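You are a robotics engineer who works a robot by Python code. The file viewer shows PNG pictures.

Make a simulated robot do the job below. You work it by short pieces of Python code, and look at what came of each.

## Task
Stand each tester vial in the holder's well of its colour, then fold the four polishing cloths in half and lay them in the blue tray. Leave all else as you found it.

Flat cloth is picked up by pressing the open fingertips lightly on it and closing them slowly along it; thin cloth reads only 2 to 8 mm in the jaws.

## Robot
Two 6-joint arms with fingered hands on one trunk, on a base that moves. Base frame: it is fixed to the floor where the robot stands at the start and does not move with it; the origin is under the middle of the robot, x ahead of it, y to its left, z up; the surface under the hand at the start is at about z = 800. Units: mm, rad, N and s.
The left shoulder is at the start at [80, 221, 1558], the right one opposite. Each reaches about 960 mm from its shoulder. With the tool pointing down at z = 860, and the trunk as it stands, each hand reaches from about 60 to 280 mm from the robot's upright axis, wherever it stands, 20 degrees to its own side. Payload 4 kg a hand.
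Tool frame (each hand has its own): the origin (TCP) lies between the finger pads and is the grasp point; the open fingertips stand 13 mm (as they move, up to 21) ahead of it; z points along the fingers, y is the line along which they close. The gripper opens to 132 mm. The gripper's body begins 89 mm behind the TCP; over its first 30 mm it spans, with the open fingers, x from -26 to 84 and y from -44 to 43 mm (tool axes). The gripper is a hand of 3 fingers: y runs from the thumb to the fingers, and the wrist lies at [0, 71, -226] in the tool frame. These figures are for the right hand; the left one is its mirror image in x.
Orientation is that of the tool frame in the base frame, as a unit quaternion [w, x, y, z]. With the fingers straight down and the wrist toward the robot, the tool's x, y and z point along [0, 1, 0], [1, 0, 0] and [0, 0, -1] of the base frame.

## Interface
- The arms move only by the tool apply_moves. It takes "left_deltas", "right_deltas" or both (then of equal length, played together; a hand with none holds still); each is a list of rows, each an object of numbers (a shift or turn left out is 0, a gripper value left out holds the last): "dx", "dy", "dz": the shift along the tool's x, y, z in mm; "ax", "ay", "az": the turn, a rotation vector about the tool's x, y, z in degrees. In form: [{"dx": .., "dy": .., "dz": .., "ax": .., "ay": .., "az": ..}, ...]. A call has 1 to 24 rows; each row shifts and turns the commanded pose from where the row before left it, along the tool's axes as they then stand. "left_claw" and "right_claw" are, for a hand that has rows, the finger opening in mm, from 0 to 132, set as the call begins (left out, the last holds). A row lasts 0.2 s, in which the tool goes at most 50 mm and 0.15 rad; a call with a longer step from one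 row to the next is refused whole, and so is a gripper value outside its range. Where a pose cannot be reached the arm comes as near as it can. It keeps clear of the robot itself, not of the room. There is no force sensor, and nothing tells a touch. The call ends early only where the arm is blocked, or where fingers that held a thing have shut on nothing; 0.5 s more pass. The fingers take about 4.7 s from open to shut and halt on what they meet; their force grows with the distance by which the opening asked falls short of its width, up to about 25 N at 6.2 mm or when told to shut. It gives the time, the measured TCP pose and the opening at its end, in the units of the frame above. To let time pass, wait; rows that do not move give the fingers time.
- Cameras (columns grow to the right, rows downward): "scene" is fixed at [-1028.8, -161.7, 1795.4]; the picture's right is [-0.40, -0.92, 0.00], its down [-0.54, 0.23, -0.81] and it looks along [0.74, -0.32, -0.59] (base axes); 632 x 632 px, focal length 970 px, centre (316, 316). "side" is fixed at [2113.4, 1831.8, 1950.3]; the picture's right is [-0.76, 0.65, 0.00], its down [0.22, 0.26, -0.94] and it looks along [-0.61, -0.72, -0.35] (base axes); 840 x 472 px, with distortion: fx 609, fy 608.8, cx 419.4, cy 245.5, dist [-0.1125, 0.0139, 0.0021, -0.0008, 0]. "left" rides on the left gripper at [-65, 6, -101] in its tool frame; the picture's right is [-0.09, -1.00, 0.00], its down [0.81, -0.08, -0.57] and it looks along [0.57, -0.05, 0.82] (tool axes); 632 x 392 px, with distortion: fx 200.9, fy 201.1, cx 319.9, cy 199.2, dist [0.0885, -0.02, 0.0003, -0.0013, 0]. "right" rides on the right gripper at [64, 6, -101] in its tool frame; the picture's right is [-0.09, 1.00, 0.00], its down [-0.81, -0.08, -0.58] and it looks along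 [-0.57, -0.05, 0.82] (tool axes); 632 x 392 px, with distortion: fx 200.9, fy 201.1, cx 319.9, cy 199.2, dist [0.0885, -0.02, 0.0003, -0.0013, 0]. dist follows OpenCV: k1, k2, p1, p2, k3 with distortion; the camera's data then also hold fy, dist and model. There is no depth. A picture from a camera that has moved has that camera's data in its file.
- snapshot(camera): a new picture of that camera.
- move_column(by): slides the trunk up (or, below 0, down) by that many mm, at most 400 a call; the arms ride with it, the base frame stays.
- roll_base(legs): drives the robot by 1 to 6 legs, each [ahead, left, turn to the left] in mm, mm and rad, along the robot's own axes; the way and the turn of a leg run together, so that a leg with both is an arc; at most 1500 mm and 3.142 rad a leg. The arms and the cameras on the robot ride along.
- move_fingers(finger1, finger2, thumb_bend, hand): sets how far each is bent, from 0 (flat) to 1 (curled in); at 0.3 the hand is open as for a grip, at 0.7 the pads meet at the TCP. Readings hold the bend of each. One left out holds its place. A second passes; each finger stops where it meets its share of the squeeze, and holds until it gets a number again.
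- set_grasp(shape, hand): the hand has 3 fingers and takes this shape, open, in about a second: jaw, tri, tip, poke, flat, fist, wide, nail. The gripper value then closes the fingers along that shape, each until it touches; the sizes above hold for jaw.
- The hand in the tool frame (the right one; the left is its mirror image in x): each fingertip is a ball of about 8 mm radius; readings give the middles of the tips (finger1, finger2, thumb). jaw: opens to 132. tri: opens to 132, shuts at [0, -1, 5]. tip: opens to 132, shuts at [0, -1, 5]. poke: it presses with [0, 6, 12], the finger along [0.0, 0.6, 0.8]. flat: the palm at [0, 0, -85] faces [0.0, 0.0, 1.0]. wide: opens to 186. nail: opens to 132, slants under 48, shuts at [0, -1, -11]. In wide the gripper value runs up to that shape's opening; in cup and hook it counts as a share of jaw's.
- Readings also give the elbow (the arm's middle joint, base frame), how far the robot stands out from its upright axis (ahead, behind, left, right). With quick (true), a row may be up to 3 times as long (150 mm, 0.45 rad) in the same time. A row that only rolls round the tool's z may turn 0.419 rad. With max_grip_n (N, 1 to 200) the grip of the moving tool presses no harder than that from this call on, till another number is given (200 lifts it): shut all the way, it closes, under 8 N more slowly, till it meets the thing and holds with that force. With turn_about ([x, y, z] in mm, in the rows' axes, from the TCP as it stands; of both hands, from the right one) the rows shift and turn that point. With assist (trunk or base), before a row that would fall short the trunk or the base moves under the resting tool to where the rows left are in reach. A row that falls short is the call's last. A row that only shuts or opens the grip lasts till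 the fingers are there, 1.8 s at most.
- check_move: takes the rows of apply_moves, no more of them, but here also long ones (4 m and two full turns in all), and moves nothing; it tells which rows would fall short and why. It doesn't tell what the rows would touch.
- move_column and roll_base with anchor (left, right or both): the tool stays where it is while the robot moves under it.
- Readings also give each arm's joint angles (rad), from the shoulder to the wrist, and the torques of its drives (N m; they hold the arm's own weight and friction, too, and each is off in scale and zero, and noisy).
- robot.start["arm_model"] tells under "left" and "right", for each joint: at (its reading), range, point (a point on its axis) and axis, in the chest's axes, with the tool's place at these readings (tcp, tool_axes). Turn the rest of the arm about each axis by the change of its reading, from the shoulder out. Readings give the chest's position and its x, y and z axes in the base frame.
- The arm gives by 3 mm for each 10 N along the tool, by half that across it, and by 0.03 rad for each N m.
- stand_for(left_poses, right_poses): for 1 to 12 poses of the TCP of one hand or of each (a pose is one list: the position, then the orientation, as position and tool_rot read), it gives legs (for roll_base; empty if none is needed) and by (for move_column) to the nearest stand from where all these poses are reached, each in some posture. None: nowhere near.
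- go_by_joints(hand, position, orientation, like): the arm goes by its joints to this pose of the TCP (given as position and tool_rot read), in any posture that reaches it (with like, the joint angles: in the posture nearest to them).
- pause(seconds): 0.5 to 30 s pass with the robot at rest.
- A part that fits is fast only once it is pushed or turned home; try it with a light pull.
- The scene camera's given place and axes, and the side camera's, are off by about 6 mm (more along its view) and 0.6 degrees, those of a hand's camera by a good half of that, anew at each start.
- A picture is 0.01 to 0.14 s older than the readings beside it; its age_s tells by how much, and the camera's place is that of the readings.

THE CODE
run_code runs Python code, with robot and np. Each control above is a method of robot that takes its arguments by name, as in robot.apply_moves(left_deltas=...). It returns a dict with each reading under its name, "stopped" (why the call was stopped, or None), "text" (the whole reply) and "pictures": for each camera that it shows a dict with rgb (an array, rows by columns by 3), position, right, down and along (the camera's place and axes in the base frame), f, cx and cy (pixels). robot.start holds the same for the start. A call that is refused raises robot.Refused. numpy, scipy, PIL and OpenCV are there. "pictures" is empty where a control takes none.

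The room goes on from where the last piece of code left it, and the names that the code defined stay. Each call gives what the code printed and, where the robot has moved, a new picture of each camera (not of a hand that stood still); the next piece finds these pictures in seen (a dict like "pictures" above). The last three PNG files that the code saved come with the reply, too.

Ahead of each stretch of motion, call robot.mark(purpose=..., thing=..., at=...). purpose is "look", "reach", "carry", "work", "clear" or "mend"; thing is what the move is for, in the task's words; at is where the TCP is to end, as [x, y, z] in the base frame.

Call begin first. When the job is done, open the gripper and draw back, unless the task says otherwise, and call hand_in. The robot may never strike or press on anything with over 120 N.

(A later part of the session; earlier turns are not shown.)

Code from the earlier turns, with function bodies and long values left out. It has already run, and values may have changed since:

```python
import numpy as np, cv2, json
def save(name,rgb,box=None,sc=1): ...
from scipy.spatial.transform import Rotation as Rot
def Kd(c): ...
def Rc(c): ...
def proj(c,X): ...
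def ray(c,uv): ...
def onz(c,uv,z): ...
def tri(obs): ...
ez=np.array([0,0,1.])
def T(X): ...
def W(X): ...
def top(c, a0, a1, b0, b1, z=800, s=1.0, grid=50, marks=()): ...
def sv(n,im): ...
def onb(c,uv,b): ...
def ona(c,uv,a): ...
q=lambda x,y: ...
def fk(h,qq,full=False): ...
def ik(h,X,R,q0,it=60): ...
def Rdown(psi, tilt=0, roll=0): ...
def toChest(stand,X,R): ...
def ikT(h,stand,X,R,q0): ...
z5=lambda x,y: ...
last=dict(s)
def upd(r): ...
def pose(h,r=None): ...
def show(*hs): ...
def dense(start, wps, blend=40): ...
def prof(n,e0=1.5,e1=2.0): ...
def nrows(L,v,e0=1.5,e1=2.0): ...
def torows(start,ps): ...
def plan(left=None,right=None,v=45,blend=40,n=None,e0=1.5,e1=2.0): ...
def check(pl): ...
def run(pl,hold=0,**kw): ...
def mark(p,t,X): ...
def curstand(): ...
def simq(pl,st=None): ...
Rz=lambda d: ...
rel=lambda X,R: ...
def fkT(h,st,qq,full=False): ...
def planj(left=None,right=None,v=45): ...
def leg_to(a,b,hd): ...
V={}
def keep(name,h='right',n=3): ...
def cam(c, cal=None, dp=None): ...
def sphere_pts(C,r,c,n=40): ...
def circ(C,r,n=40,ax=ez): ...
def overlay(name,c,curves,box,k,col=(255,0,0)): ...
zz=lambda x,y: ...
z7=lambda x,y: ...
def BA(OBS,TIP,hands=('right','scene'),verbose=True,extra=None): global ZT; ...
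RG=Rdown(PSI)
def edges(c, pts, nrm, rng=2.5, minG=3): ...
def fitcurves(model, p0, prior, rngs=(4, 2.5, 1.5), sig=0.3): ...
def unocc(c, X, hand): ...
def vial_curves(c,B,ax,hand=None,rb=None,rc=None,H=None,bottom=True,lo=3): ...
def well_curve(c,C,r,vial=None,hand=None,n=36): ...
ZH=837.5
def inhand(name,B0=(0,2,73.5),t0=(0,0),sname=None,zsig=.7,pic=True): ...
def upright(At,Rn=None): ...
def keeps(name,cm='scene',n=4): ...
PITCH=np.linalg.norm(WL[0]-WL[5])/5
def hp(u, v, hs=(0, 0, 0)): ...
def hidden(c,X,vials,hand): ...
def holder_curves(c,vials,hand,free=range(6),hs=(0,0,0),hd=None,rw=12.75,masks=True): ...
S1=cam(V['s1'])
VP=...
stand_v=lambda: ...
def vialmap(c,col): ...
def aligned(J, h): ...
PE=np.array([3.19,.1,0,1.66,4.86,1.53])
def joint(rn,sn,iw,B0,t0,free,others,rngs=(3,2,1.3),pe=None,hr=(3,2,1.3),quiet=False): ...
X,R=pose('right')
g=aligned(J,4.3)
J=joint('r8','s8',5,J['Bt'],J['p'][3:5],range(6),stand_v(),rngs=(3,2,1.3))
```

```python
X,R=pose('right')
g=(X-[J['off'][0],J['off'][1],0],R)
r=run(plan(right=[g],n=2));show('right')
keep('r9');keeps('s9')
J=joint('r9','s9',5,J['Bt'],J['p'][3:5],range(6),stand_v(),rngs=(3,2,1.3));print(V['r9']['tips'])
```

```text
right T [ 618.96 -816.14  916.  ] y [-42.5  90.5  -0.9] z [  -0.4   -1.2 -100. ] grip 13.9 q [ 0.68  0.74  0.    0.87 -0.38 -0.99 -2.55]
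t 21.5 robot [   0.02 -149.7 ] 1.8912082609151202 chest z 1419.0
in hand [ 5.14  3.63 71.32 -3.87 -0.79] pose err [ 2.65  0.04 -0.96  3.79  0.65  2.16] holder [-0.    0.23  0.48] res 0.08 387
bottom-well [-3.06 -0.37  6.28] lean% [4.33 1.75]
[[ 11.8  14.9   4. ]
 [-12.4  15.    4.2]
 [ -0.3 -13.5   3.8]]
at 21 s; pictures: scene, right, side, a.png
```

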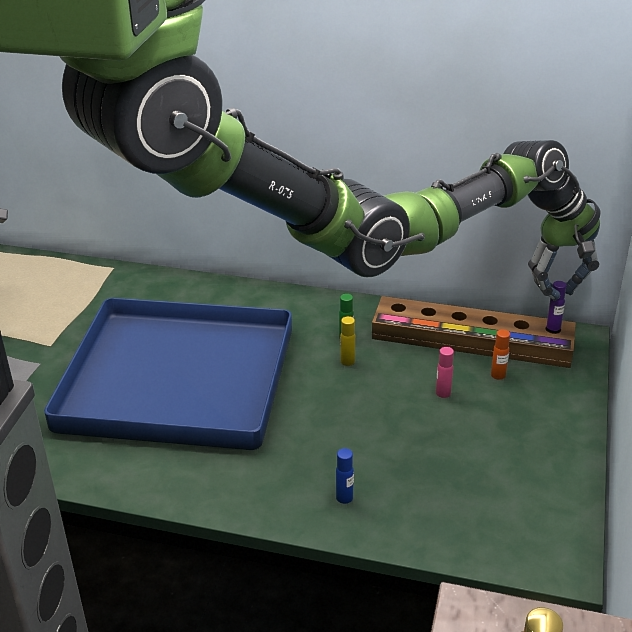

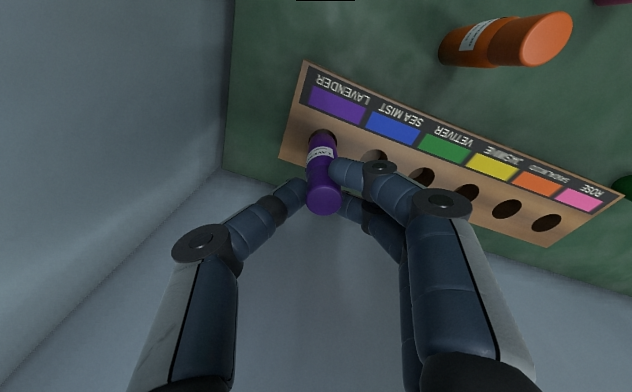

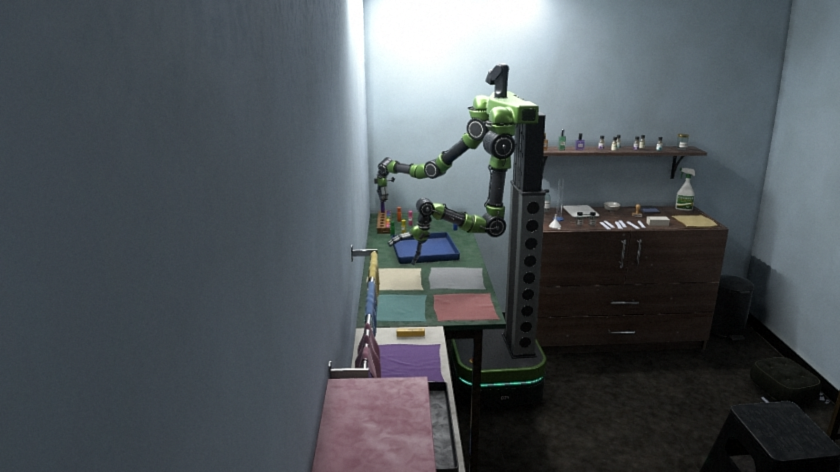

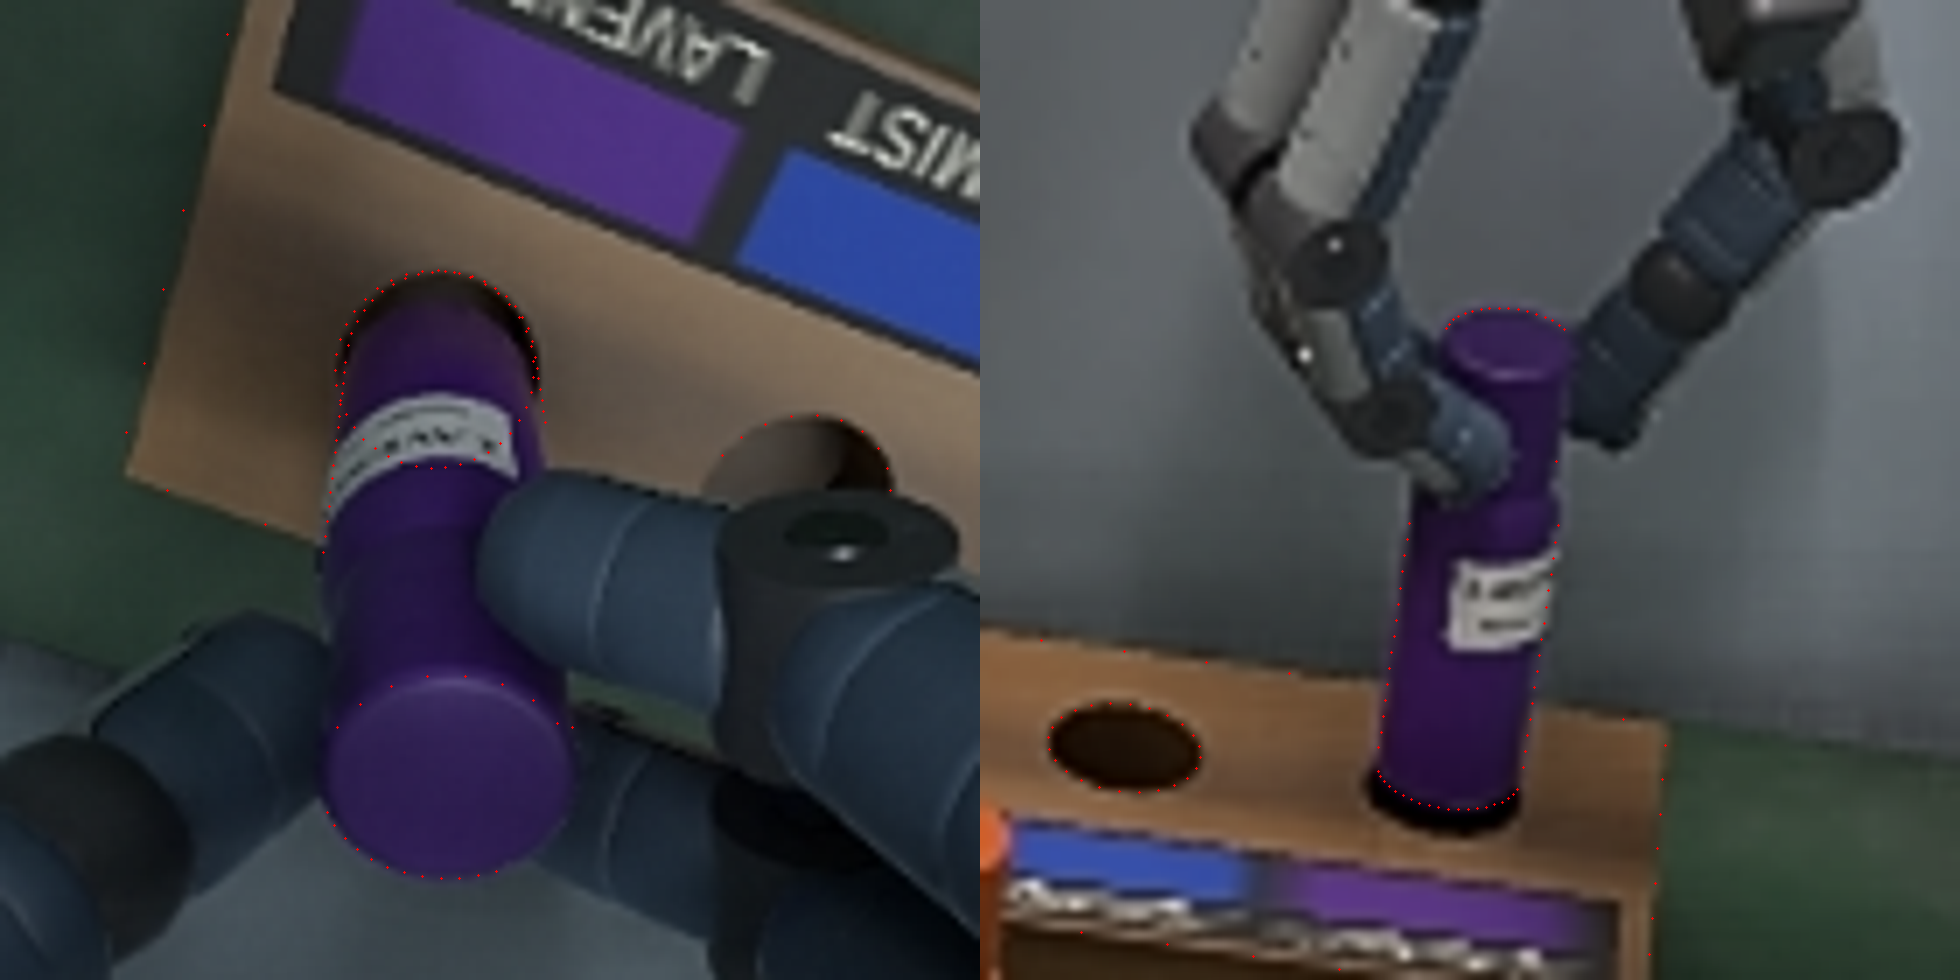

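```python
COL={'purple':lambda r,g,b:(b-g)/(b+g+10),'blue':lambda r,g,b:(b-r)/(b+r+10),'green':lambda r,g,b:(g-(r+b)/2)/(g+(r+b)/2+10),'yellow':lambda r,g,b:(np.minimum(r,g)-b)/(np.minimum(r,g)+b+25),'orange':lambda r,g,b:(r-(g+b)/2)/(r+(g+b)/2+25),'pink':lambda r,g,b:((r+b)/2-g)/((r+b)/2+g+10)}
def vmap(c,col):
    rgb=np.asarray(c['rgb'],float);m=COL[col](rgb[...,0],rgb[...,1],rgb[...,2]);return np.repeat((m*255)[...,None],3,-1)
def joint(rn,sn,iw,B0,t0,free,others,col,rngs=(3,2,1.3),pe=None,hr=(3,2,1.3),quiet=False):
    c0=V[rn];S=cam(V[sn]);X,R=c0['tool'];tips=c0['tips'];pe=PE if pe is None else pe;vm=vmap(c0,col)
    def get(p):
        Rd=Rot.from_rotvec(p[8:11]/1000).as_matrix();c=cam(c0);cp=c['position']
        c['position']=cp+p[5:8]
        for k in('right','down','along'): c[k]=Rd@c[k]
        Xt=cp+p[5:8]+Rd@(X-cp);Rt=Rd@R;ax=np.array([p[3]/100,p[4]/100,-1.]);ax/=np.linalg.norm(ax)
        return c,Xt,Rt,Xt+Rt@p[:3],Rt@ax,ax
    p0=np.r_[B0,t0,pe,np.zeros(3)];MK={}
    def model(p,vial=True):
        c,Xt,Rt,B,A,_=get(p);hd=((Xt,Rt),tips);new=not MK;vs=[(B,A)]+others
        o=[holder_curves(c,vs,hd,free,p[11:14],masks=new),holder_curves(S,vs,hd,free,p[11:14],masks=new)]
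        if new: k=24*len(free);o[0][3][k:k+24]=False
        if vial:
            _,Xv,Tv,m=vial_curves(c,B,A,hd if new else None);c2=dict(c);c2['rgb']=vm;foot=np.zeros(len(Xv),bool);foot[28:48]=True;foot[48:56]=True;foot[69:77]=True
            o+=[(c,Xv,Tv,m&~foot),vial_curves(S,B,A,hd if new else None),(c2,Xv,Tv,m&foot)]
        if new: MK.update({i:x[3] for i,x in enumerate(o)})
        return [x[:3]+(MK[i],) for i,x in enumerate(o)]
    pr=lambda p:np.r_[(p[:5]-p0[:5])/[5,5,1.,8,8],p[5:8]/3,p[8:11]/5,p[11:14]/3]
    p,sg,e,n=fitcurves(lambda p:model(p,False),p0,pr,rngs=hr)
    MK.clear();p,sg,e,n=fitcurves(model,p,pr,rngs=rngs)
    c,Xt,Rt,B,A,ax=get(p);Wc=hp(0,(2.5-iw)*PITCH,p[11:14])[0]
    if not quiet: print('in hand',p[:5],'pose err',p[5:11],'holder',p[11:],'res %.2f'%e,n);print('bottom-well',B-Wc,'lean%',A[:2]*100)
    o=model(p);u=proj(S,Wc).astype(int);c2=dict(c);c2['rgb']=np.clip(vm*1.5+60,0,255)
    sv('a.png',np.hstack([overlay(None,c,[o[0][1][o[0][3]],o[2][1],circ(Wc,12.75)],(280,110,380,230),7),overlay(None,c2,[o[2][1]],(295,110,345,230),7),overlay(None,S,[o[1][1][o[1][3]],o[3][1][o[3][3]]],(u[0]-35,u[1]-68,u[0]+35,u[1]+16),10)]))
    return dict(p=p,off=B-Wc,A=A,B=B,Xt=Xt,Rt=Rt,Bt=p[:3],At=ax,Wc=Wc,e=e)
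for k in '6789':
    J=joint('r'+k,'s'+k,5,(1,2.5,73.5),(0,0),range(6),stand_v(),'purple')
```

```text
in hand [ 0.48  1.17 73.42  0.33  2.34] pose err [3.47 0.17 0.16 1.36 6.43 1.43] holder [-0.03  0.23  0.02] res 0.09 418
bottom-well [0.59 2.88 7.76] lean% [ 2.26 -4.11]
in hand [ 1.01  2.82 73.13 -0.14 -0.48] pose err [ 3.04  0.14 -0.11  1.97  3.79  1.64] holder [-0.02  0.27  0.22] res 0.09 396
bottom-well [-0.38  1.93  3.89] lean% [ 1.79 -2.72]
in hand [ 1.3   3.25 73.8  -1.45 -0.58] pose err [ 2.82 -0.38  0.59  1.48  3.83  0.73] holder [-0.05  0.26 -0.18] res 0.09 391
bottom-well [-2.29 -1.29  4.68] lean% [2.21 1.05]
in hand [ 1.7   3.08 74.24 -2.24 -0.61] pose err [ 2.52 -0.23  0.8   0.28  3.07  0.81] holder [-0.05  0.25 -0.11] res 0.09 405
bottom-well [-0.14 -0.4   4.88] lean% [3.04 1.58]
at 21 s; pictures: a.png
```

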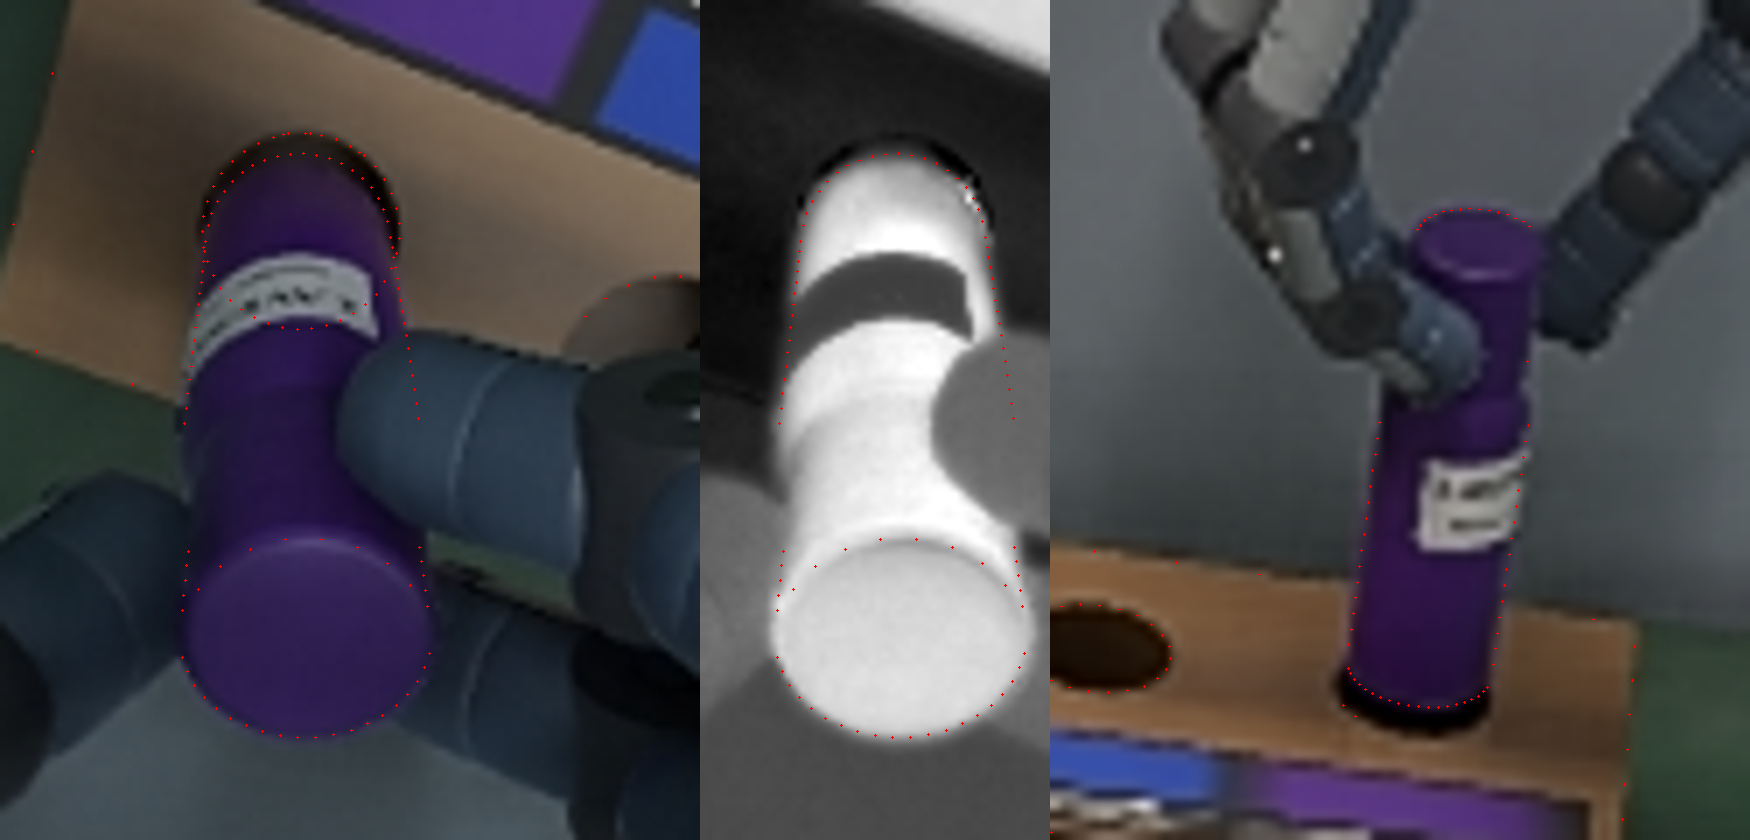

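```python
c=cam(V['r6']);pe=np.array([3.47,.17,.16,1.36,6.43,1.43]);Rd=Rot.from_rotvec(pe[3:]/1000).as_matrix();c['position']=c['position']+pe[:3]
for k in('right','down','along'): c[k]=Rd@c[k]
C=hp(0,-1.5*PITCH,(0,.23,0))[0]
u=np.array([[260+(x+.5)/7-.5,90+(y+.5)/7-.5] for x,y in[(793,430),(785,462),(760,490)]])
for d in(22,24,26,28,30): print(d,np.linalg.norm(onz(c,u,ZH-d)[:,:2]-C[:2],axis=1))
X,R=pose('right');d=-np.array([J['off'][0],J['off'][1],0])
g1=(X+d+[0,0,-10],R);g2=(X+d+[-.9,-.5,-J['off'][2]-20],R)
mark('carry','purple tester vial',g2[0])
r=run(plan(right=[g1,g2],v=6,blend=3));show('right')
keep('r10');keeps('s10')
J=joint('r10','s10',5,J['Bt'],J['p'][3:5],range(5),stand_v(),'purple')
```

```text
22 [12.48 13.14 13.12]
24 [13.21 14.12 14.21]
26 [13.98 15.11 15.31]
28 [14.79 16.12 16.41]
30 [15.62 17.13 17.5 ]
right T [ 619.09 -816.3   890.9 ] y [-42.3  90.6  -0.9] z [  -0.4   -1.2 -100. ] grip 13.9 q [ 0.68  0.76  0.    0.77 -0.4  -0.92 -2.51]
t 23.0 robot [   0.02 -149.7 ] 1.8912082609151202 chest z 1419.0
in hand [ 1.18  3.05 73.67 -1.27 -0.23] pose err [ 2.1  -0.38  0.45  0.14  0.25  1.07] holder [-0.03  0.23  0.04] res 0.09 354
bottom-well [  0.51  -0.49 -19.84] lean% [1.72 1.52]
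at 23 s; pictures: scene, right, side, a.png
```

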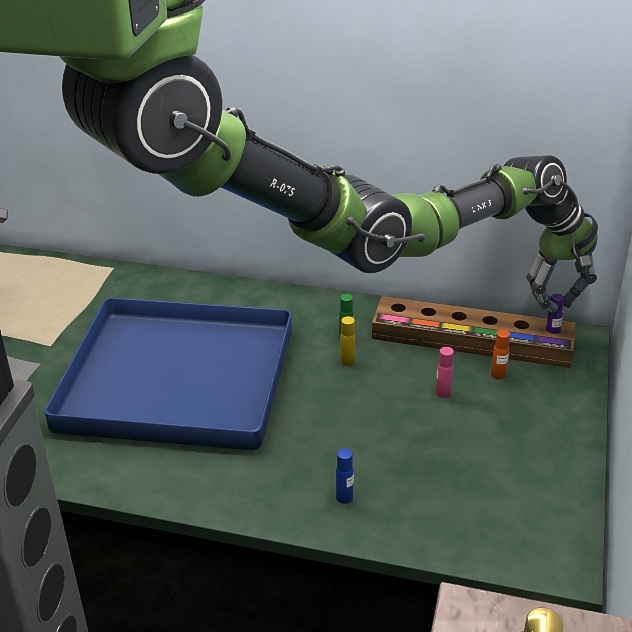

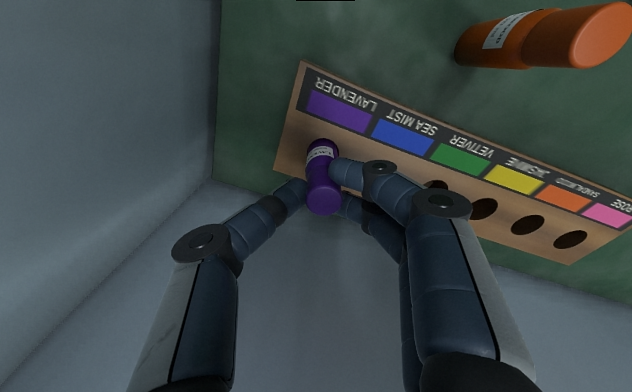

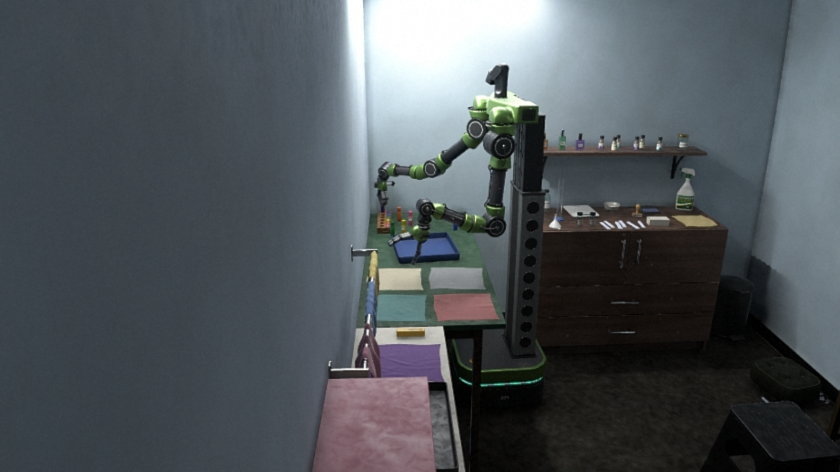

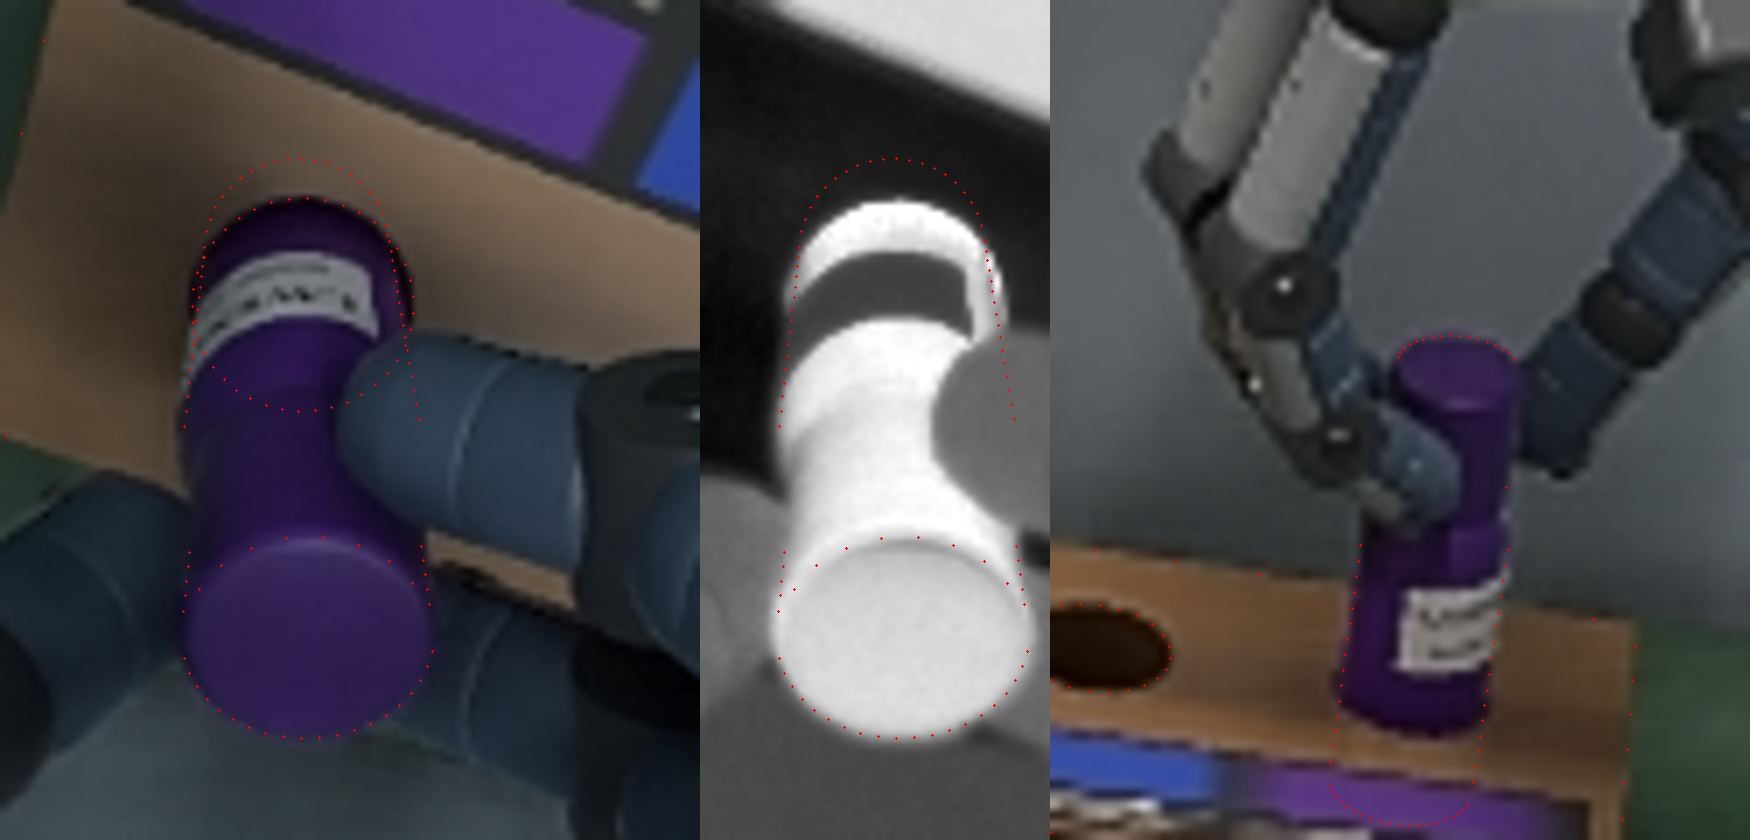

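```python
X,R=pose('right')
mark('clear','purple tester vial',X+[0,0,50])
r=upd(robot.apply_moves(right_deltas=[{'dx':0}],right_claw=38));print(last['right_grip_width'])
RBL=Rdown(95);b=VP['blue']
pl=plan(right=[(X+[0,0,62],R),((b[0]+30,b[1]-18,945),RBL),((b[0],b[1],912),RBL)],v=45,blend=[22,25,0],e0=2.5,e1=2.5);simq(pl)
mark('reach','blue tester vial',(b[0],b[1],878))
r=run(pl,right_claw=44);show('right')
def locate(name,col,B0,pic='a.png'):
    c=cam(V[name]);hd=(c['tool'],c['tips']);c2=dict(c);c2['rgb']=vmap(c,col)
    p,sg,e,n=fitcurves(lambda p:[vial_curves(c2,np.array([p[0],p[1],804.3]),ez,hd)],B0[:2],lambda p:np.zeros(0),rngs=(7,4,2.5))
    p,sg,e,n=fitcurves(lambda p:[vial_curves(c,np.array(p),ez,hd)],[*p,804.3],lambda p:np.array([(p[2]-804.3)/.5]),rngs=(2,1.3))
    print(col,'at',p,'expected',B0,'res %.2f'%e,n)
    overlay(pic,c,[vial_curves(c,p,ez)[1]],(260,90,380,230),6);return p
keep('b1');B=locate('b1','blue',VP['blue'])
```

```text
38.3
right 15 rows maxerr 0.3 min [ 0.68 -0.61  0.    0.75 -0.44 -1.5  -2.6 ] max [ 0.84  0.78  0.    2.45 -0.36 -0.93 -2.45] end [ 0.84 -0.61  0.    2.43 -0.44 -1.27 -2.45]
right T [ 256.41 -586.09  943.4 ] y [-10.6  99.4  -0.4] z [  -0.    -0.4 -100. ] grip 45.2 q [ 0.77 -0.41  0.    2.41 -0.45 -1.45 -2.49]
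t 27.4 robot [   0.02 -149.7 ] 1.8912082609151202 chest z 1419.0
blue at [ 199.76 -551.86  794.43] expected [ 200.09 -553.85  804.3 ] res 0.26 73
at 27 s; pictures: scene, right, side, a.png
```

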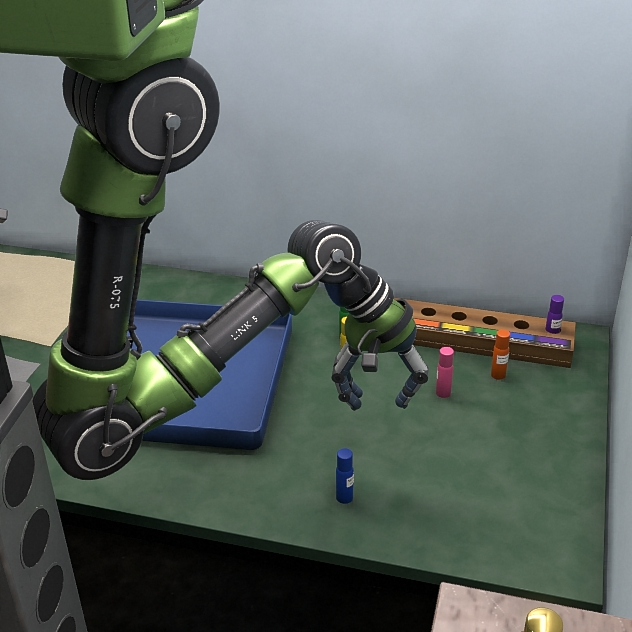

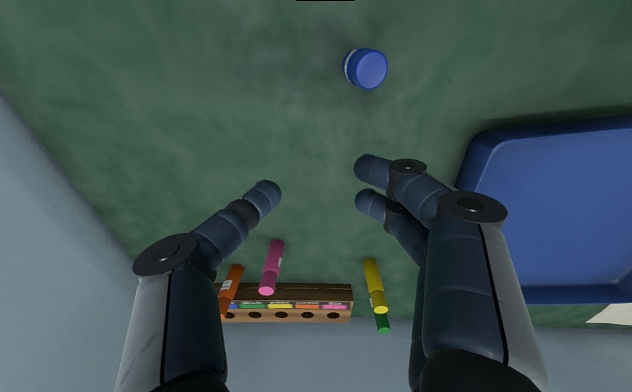

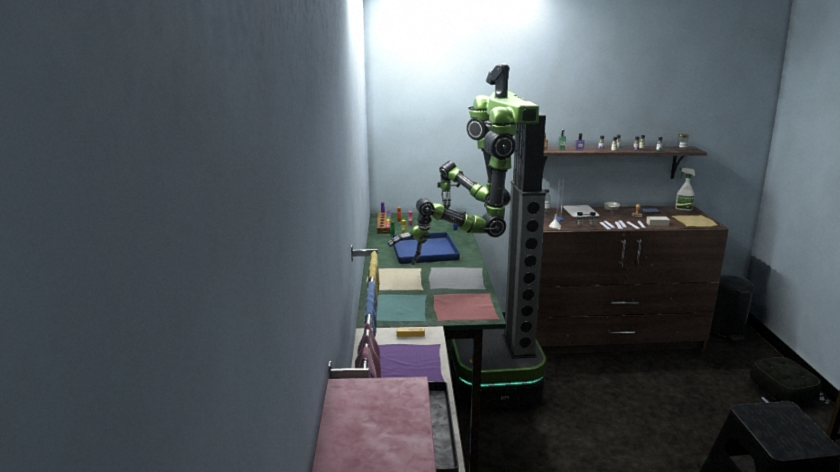

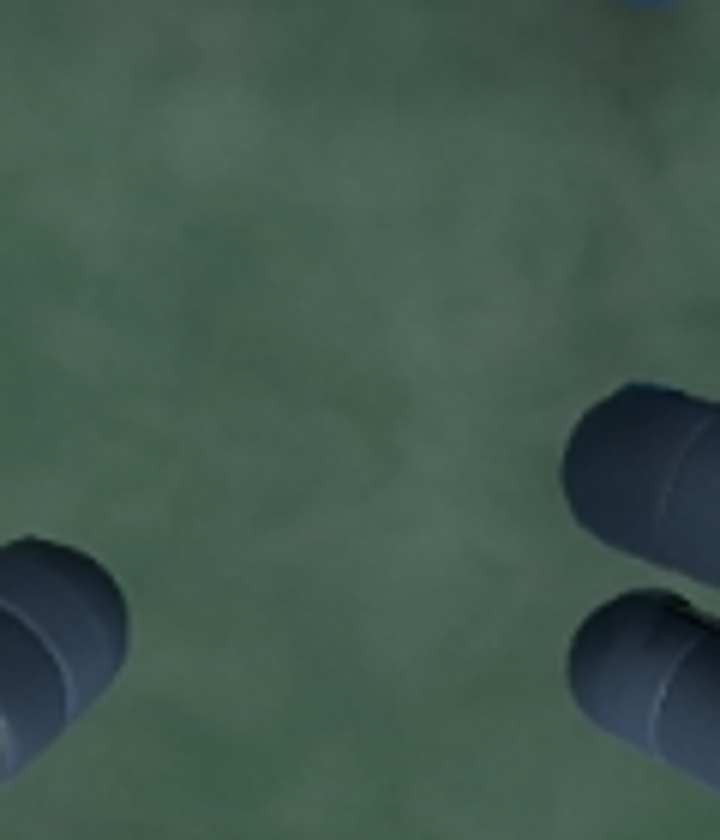

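```python
print(r['text'][:400]);print([l for l in r['text'].split('\n') if 'short' in l or 'elbow' in l])
print(tri([(cam(V['b1']),np.array((372,69.))),(S1,np.array((344.5,453.5)))]))
for psi in (95,70,50,30):
    Rr=Rdown(psi);pl=plan(right=[((b[0],b[1],912),Rr),((b[0],b[1],878),Rr)],v=30,blend=10);print(psi);simq(pl)
    t=robot.check_move(right_deltas=torows(pose('right'),pl['right']))['text'];print(t.split('\n')[0][:400])
```

```text
time_s: 27.4
left_position: [507.3, -193.7, 941.3]
left_tool_rot: [0.322, 0.783, 0.492, 0.204]
left_grip_width: 132.0
left_shape: jaw
left_bend: [0.3, 0.3, 0.3]
left_fingertips: [[-11.3, 74.3, 4.7], [11.8, 74.8, 5.3], [0.1, -75.2, 3.6]]
left_joint angles: [0.15, -0.058, 0.0, 2.061, -0.002, -1.92, 0.021]
left_joint torques: [0.16, 7.66, 0.06, 6.9, 0.04, 0.27, 0.05]
left_elbow: [117.0, 2.0, 1043.0]

['left_elbow: [117.0, 2.0, 1043.0]', 'right_elbow: [-175.0, -238.0, 1060.0]', "right hand out of reach, approached as far as the arm can: row 13 (row 13: the arm would meet the robot's body; short by 37.0 mm and 0.017 rad)"]
(array([ 198.34, -554.02,  889.18]), [array([-0.6, -0. ]), array([-0.3, -0.1])])
95
right 6 rows maxerr 0.1 min [ 0.77 -0.62  0.    2.33 -0.45 -1.44 -2.48] max [ 0.84 -0.42  0.    2.43 -0.44 -1.17 -2.41] end [ 0.84 -0.62  0.    2.33 -0.45 -1.17 -2.41]
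right hand would fall short: row 1, 2, 3, 4, 5, 6 (row 1: the arm would meet the robot's body; short by 9.0 mm and 0.0 rad; no clear posture reaches the last pose from here; it does with the base 0.0 mm ahead and 100.0 to the left; it does with the tool turned by [0.227, -0.14, 0.0] rad about the base axes; with assist the robot looks for a place from which the rows are in reach)
70
right 8 rows maxerr 0.2 min [ 0.74 -0.55  0.    2.3  -0.65 -1.57 -2.44] max [ 0.75 -0.41  0.    2.4  -0.48 -1.47 -1.96] end [ 0.74 -0.55  0.    2.3  -0.65 -1.49 -1.96]
right hand would fall short: row 1, 2, 3, 4, 5, 6, 7, 8 (row 1: the arm would meet the robot's body; short by 3.0 mm and 0.017 rad; no clear posture reaches the last pose from here; it does with the base 100.0 mm ahead and 0.0 to the left; it does with the tool turned by [0.227, 0.14, 0.0] rad about the base axes; with assist the robot looks for a place from which the rows are in reach)
50
right 12 rows maxerr 0.2 min [ 0.71 -0.47  0.    2.25 -0.73 -1.82 -2.44] max [ 0.75 -0.4   0.    2.4  -0.48 -1.47 -1.7 ] end [ 0.71 -0.47  0.    2.25 -0.71 -1.74 -1.7 ]
right hand would fall short: row 2, 3, 4, 5, 6, 7, 8, 9, 10, 11, 12 (row 2: the arm would meet the robot's body; short by 6.0 mm and 0.07 rad; the last pose is in reach with the trunk moved by -100.0 mm; with assist the robot looks for a place from which the rows are in reach)
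30
right 16 rows maxerr 11.3 min [ 0.69 -0.4   0.    2.21 -0.76 -2.01 -2.44] max [ 0.75 -0.38  0.    2.4  -0.48 -1.48 -1.46] end [ 0.74 -0.4   0.    2.21 -0.72 -1.97 -1.46]
right hand would fall short: row 15, 16 (row 15: the arm would meet the robot's body; short by 4.0 mm and 0.0 rad; another posture of the arm reaches the last pose; with assist the robot looks for a place from which the rows are in reach)
at 27 s; pictures: scene, side
```

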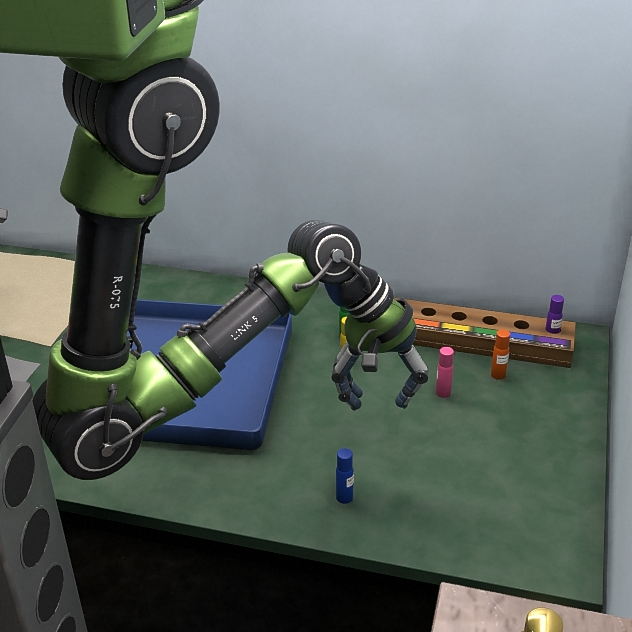

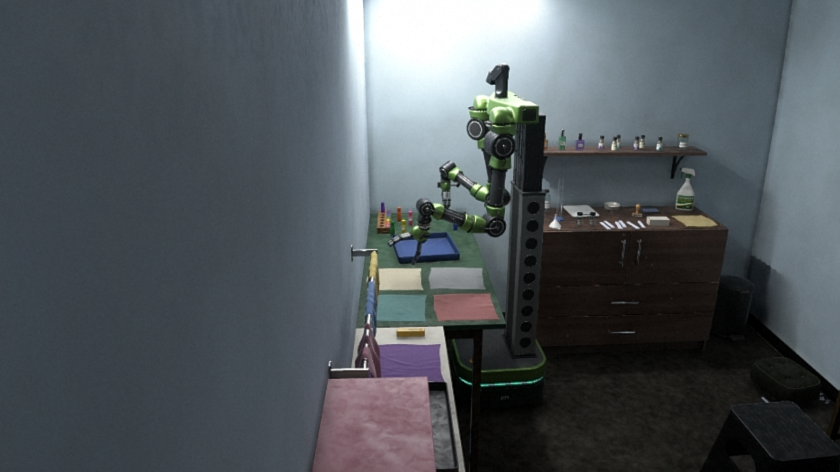

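```python
def elbow(h,st,X,R,q0):
    qq,e=ikT(h,st,X,R,q0);return qq,e,fk(h,qq,True)[2][3][:2]
q0=np.array(last['right_joint angles']);st=curstand();print(elbow('right',st,*pose('right'),q0))
for st in[(0,-150,-8,1419),(0,-150,-12,1419),(0,-150,-16,1419),(-50,-150,2,1419),(-70,-150,2,1419)]:
    print(st)
    for n,X,psi in[('blue',(198,-554,878),95),('blue',(198,-554,878),75),('blueup',(215,-560,960),85),('w4',(617,-765,891),115)]:
        print('  ',n,psi,*elbow('right',st,X,Rdown(psi),q0))
```

```text
(array([ 0.76, -0.39,  0.  ,  2.4 , -0.46, -1.46, -2.48]), np.float64(0.05951550527604857), array([  -2.76, -145.72]))
(0, -150, -8, 1419)
   blue 95 [ 0.47 -0.56  0.    2.3  -0.54 -1.29 -2.24] 0.00972588343038335 [ -72.53 -144.39]
   blue 75 [ 0.41 -0.49  0.    2.27 -0.67 -1.55 -1.92] 0.044650683670402834 [ -56.32 -162.68]
   blueup 85 [ 0.41 -0.41  0.    2.46 -0.62 -1.67 -2.22] 0.0016872370326952554 [ -30.35 -173.51]
   w4 115 [ 0.39  0.77  0.    0.72 -0.46 -0.95 -2.37] 0.0847787551937218 [ 342.27 -330.91]
(0, -150, -12, 1419)
   blue 95 [ 0.34 -0.52  0.    2.28 -0.56 -1.34 -2.2 ] 0.01818639838673655 [ -69.29 -168.59]
   blue 75 [ 0.29 -0.46  0.    2.24 -0.68 -1.59 -1.89] 0.12783026147677884 [ -49.56 -182.79]
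   blueup 85 [ 0.29 -0.37  0.    2.44 -0.64 -1.71 -2.19] 0.009852924080233253 [ -21.35 -190.66]
   w4 115 [ 0.31  0.85  0.    0.58 -0.5  -0.89 -2.32] 0.05399203632824691 [ 367.9  -312.89]
(0, -150, -16, 1419)
   blue 95 [ 0.22 -0.48  0.    2.26 -0.58 -1.38 -2.17] 0.06671067993908789 [ -60.78 -189.2 ]
   blue 75 [ 0.18 -0.41  0.    2.22 -0.68 -1.63 -1.87] 0.0008492899569680952 [ -38.64 -199.43]
   blueup 85 [ 0.18 -0.33  0.    2.41 -0.65 -1.74 -2.17] 0.13088090284150486 [  -8.88 -204.27]
   w4 115 [ 0.22  1.03  0.    0.21 -0.59 -0.74 -2.17] 0.35622965023733416 [ 408.04 -295.52]
(-50, -150, 2, 1419)
   blue 95 [ 0.66 -0.51  0.    2.28 -0.53 -1.3  -2.27] 0.1984063392943785 [ -42.83 -127.2 ]
   blue 75 [ 0.61 -0.45  0.    2.24 -0.66 -1.55 -1.95] 0.0237490598981218 [ -29.77 -147.06]
   blueup 85 [ 0.61 -0.37  0.    2.43 -0.61 -1.67 -2.25] 0.16560392800105184 [  -5.4 -163.6]
   w4 115 [ 0.58  0.87  0.    0.54 -0.49 -0.87 -2.33] 0.05477882120568168 [ 335.74 -389.05]
(-70, -150, 2, 1419)
   blue 95 [ 0.61 -0.46  0.    2.25 -0.55 -1.35 -2.23] 0.21264219162503603 [ -33.77 -143.83]
   blue 75 [ 0.56 -0.4   0.    2.21 -0.67 -1.59 -1.92] 0.04122627767312838 [ -17.97 -161.51]
   blueup 85 [ 0.56 -0.31  0.    2.39 -0.63 -1.71 -2.22] 0.001498855878096678 [   8.19 -177.5 ]
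   w4 115 [ 0.56  0.99  0.    0.3  -0.55 -0.76 -2.23] 5.476749732045458 [ 358.9 -398. ]
at 27 s; pictures: none, as the robot has not moved
```

```python
mark('reach','blue tester vial',(198.5,-554,878))
r=upd(robot.roll_base(legs=[[0,0,float(np.radians(-15.5))]],anchor='right'));show()
print([l for l in r['text'].split('\n') if 'short' in l or 'elbow' in l])
def chk(pl):
    t=robot.check_move(**{h+'_deltas':torows(pose(h),p)[:24] for h,p in pl.items()})['text'];L=[l for l in t.split('\n') if 'short' in l];print('check:',[l[:330] for l in L] or 'ok');return not L
for psi in (95,80):
    Rr=Rdown(psi);pl=plan(right=[((198.5,-554,912),Rr),((198.5,-554,878),Rr)],v=30,blend=10);print(psi);simq(pl);chk(pl)
```

```text
left T [583.98   2.74 941.4 ] y [70.7 -5.  70.5] z [ 70.3  -4.8 -70.9] grip 132.0 q [ 0.15 -0.06  0.    2.06 -0.   -1.92  0.02]
right T [ 255.05 -586.62  943.  ] y [-10.2  99.5  -0.5] z [  -0.2   -0.5 -100. ] grip 45.2 q [ 0.29 -0.28  0.    2.32 -0.55 -1.57 -2.33]
t 30.2 robot [   2.64 -151.98] -14.037018443721767 chest z 1419.0
['left_elbow: [143.0, -58.0, 1043.0]', 'right_elbow: [-239.0, -261.0, 1048.0]']
95
right 6 rows maxerr 0.2 min [ 0.27 -0.51  0.    2.28 -0.57 -1.56 -2.32] max [ 0.28 -0.31  0.    2.36 -0.56 -1.36 -2.18] end [ 0.28 -0.51  0.    2.28 -0.57 -1.36 -2.18]
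check: ["right hand would fall short: row 3, 4, 5, 6 (row 3: the arm would meet the robot's body; short by 13.0 mm and 0.0 rad; the last pose is in reach with the trunk moved by 150.0 mm; with assist the robot looks for a place from which the rows are in reach)"]
80
right 6 rows maxerr 0.1 min [ 0.24 -0.46  0.    2.25 -0.66 -1.62 -2.29] max [ 0.27 -0.3   0.    2.33 -0.57 -1.55 -1.94] end [ 0.24 -0.46  0.    2.25 -0.66 -1.55 -1.94]
check: ok
at 30 s; pictures: scene, left, side
```

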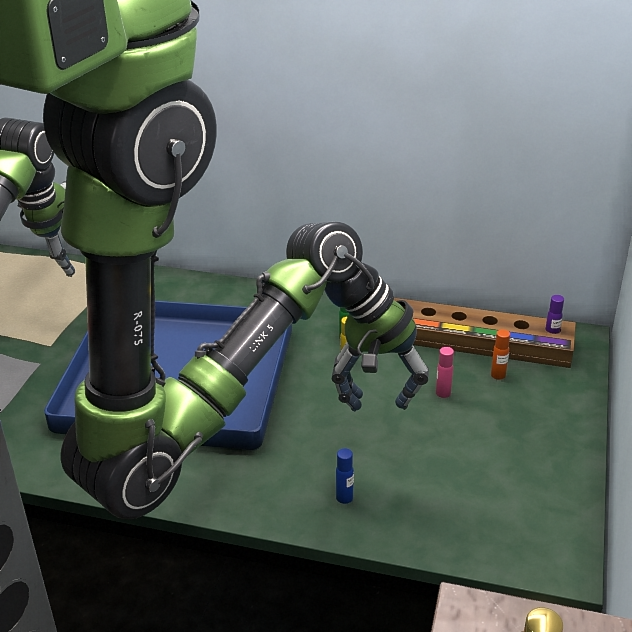

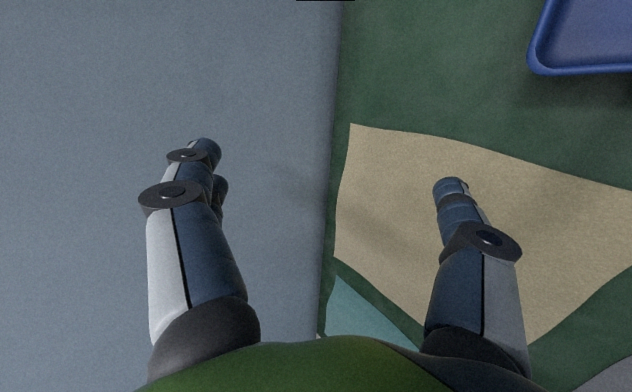

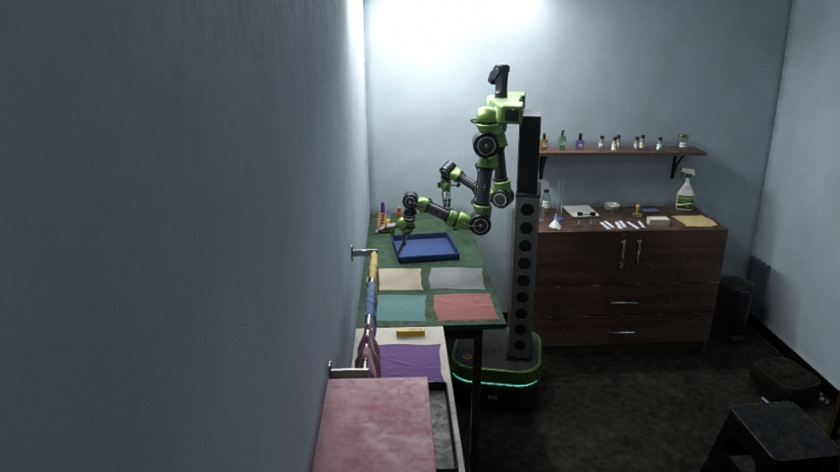

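```python
def run(pl,hold=0,**kw):
    rows={h:torows(pose(h),p)+[{'dx':0.}]*hold for h,p in pl.items()};n=len(next(iter(rows.values())))
    k=int(np.ceil(n/24));m=int(np.ceil(n/k))
    for i in range(0,n,m):
        r=upd(robot.apply_moves(**{h+'_deltas':x[i:i+m] for h,x in rows.items()},**kw))
        L=[l for l in r['text'].split('\n') if 'short' in l or 'reach' in l or 'block' in l]
        if r['stopped'] or L: print('!!',r['stopped'],L);r['bad']=True;break
    return r
Rr=Rdown(77);G=np.array([198.6,-554,878.])-3*Rr[:,1]
pl=plan(right=[(G+[0,0,42],Rr),(G,Rr)],v=28,blend=22);simq(pl)
if chk(pl):
    r=run(pl);show('right')
    keep('b2');B=locate('b2','blue',np.array([198.6,-554,804.3]));X,R=pose('right');print('in tool',R.T@(B+[0,0,70]-X))
```

```text
right 7 rows maxerr 0.2 min [ 0.24 -0.45  0.    2.24 -0.67 -1.67 -2.29] max [ 0.27 -0.29  0.    2.34 -0.57 -1.58 -1.91] end [ 0.24 -0.45  0.    2.24 -0.67 -1.58 -1.91]
check: ok
right T [ 198.04 -558.65  877.3 ] y [22.3 97.5 -0.2] z [   0.    -0.2 -100. ] grip 45.2 q [ 0.26 -0.45  0.    2.24 -0.67 -1.56 -1.92]
t 32.9 robot [   2.64 -151.98] -13.922426884695602 chest z 1419.0
blue at [ 198.21 -552.96  804.94] expected [ 198.6 -554.   804.3] res 0.13 88
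in tool [1.1  5.59 2.35]
at 33 s; pictures: scene, right, side, a.png
```

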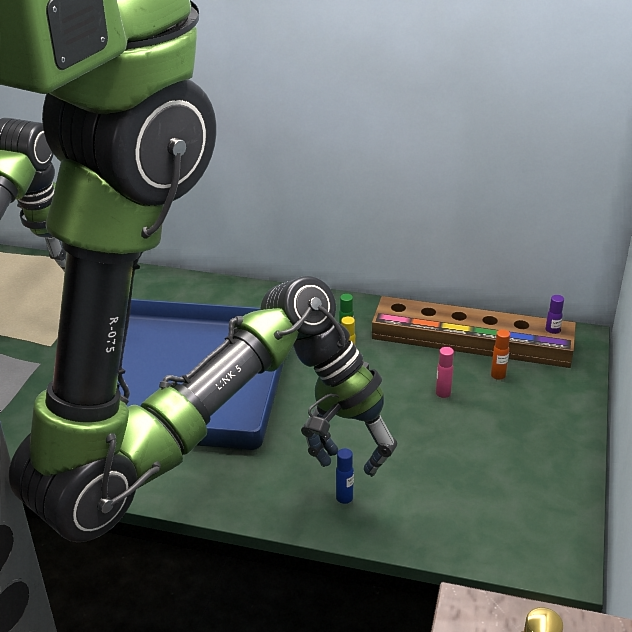

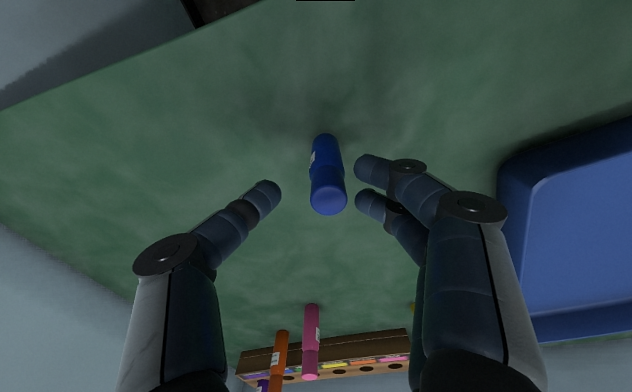

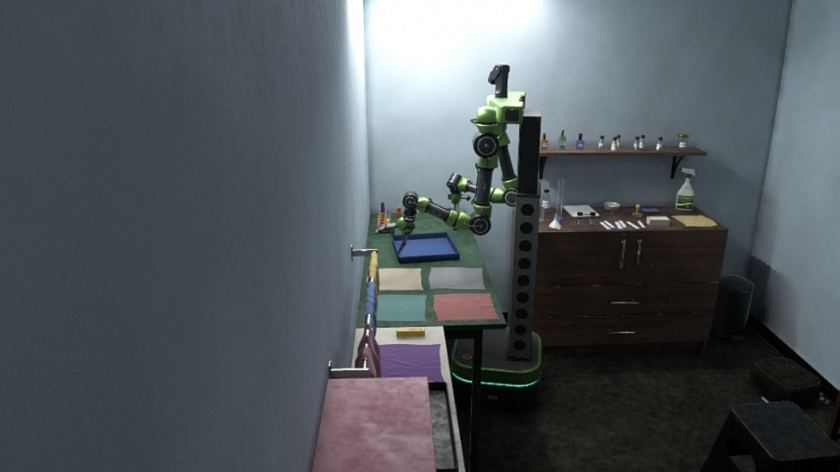

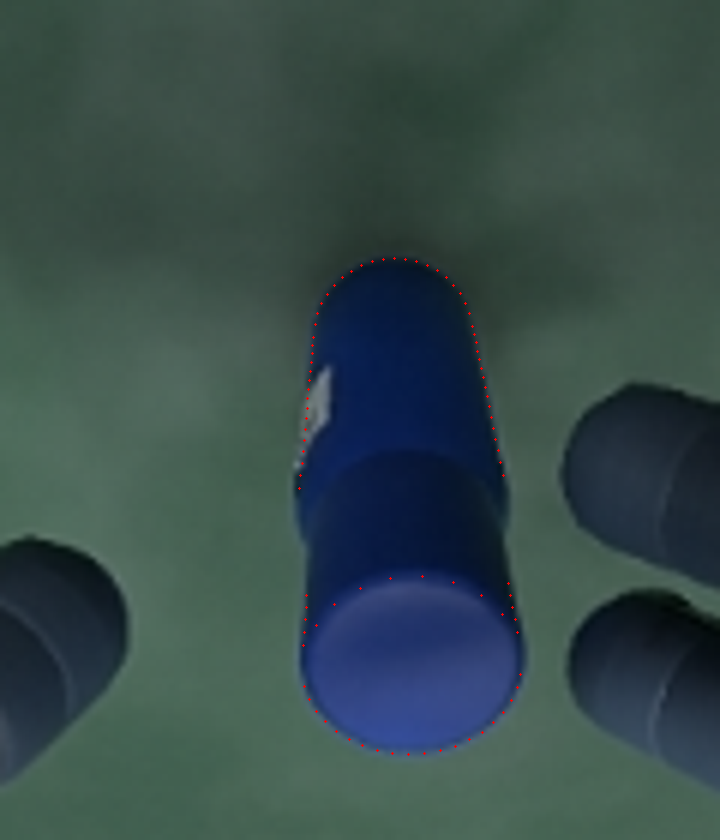

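```python
def grasp_at(B,thing):
    X,R=pose('right');d=R.T@(B+[0,0,70]-X)-[0.3,3,0];d[2]=0
    if np.linalg.norm(d)<1: d*=0
    mark('reach',thing,X+R@d)
    rows=[{'dx':float(d[0]),'dy':float(d[1])},{'dx':0.}] if np.any(d) else [{'dx':0.}]
    r=upd(robot.apply_moves(right_deltas=rows,right_claw=0,max_grip_n=10));print('grip',last['right_grip_width'],last['time_s']);return r
r=grasp_at(B,'blue tester vial')
keep('b3');Bt,At,pv=inhand('b3',(0.5,3,73),(0,0))
save('b.png',V['b3']['rgb'],(260,90,380,230),6)
PE0=np.array([2.6,0,0.4])
def hover(iw,h=11,R=None):
    R=RG if R is None else R
    return hp(0,(2.5-iw)*PITCH)[0]+[0,0,h]-R@np.array([.6,3,73.3])-PE0,R
X,R=pose('right');Hh,Rh=hover(4)
pl=plan(right=[(X+[4,-2,45],R),((370,-640,990),Rdown(95)),(Hh+[0,0,65],Rh),(Hh,Rh)],v=45,blend=[25,60,32,0],e0=2.5,e1=3);simq(pl);chk(pl)
print(np.array([p[0] for p in pl['right']]))
```

```text
grip 26.1 33.9
in hand: bottom [-0.34  3.25 72.4 ] lean% [-0.35 -0.45] sig [0.15 0.07 0.48 0.38 0.14] res 0.12 77
right 16 rows maxerr 0.3 min [ 0.24 -0.44  0.    0.69 -0.68 -1.73 -2.47] max [ 0.27  0.84  0.    2.32 -0.42 -0.99 -1.93] end [ 0.27  0.84  0.    0.69 -0.47 -0.99 -2.37]
check: ok
[[ 198.2  -556.65  889.06]
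 [ 203.31 -559.16  914.59]
 [ 233.74 -573.92  934.9 ]
 [ 270.49 -591.74  949.76]
 [ 307.24 -609.57  964.62]
 [ 344.16 -627.54  978.22]
 [ 381.77 -646.12  986.53]
 [ 420.11 -665.36  989.25]
 [ 458.89 -684.99  988.71]
 [ 497.66 -704.61  988.15]
 [ 536.44 -724.24  987.58]
 [ 575.22 -743.86  987.02]
 [ 608.63 -760.77  980.53]
 [ 617.8  -765.42  954.  ]
 [ 617.8  -765.42  930.91]
 [ 617.8  -765.42  921.4 ]]
at 34 s; pictures: scene, right, side, b.png
```

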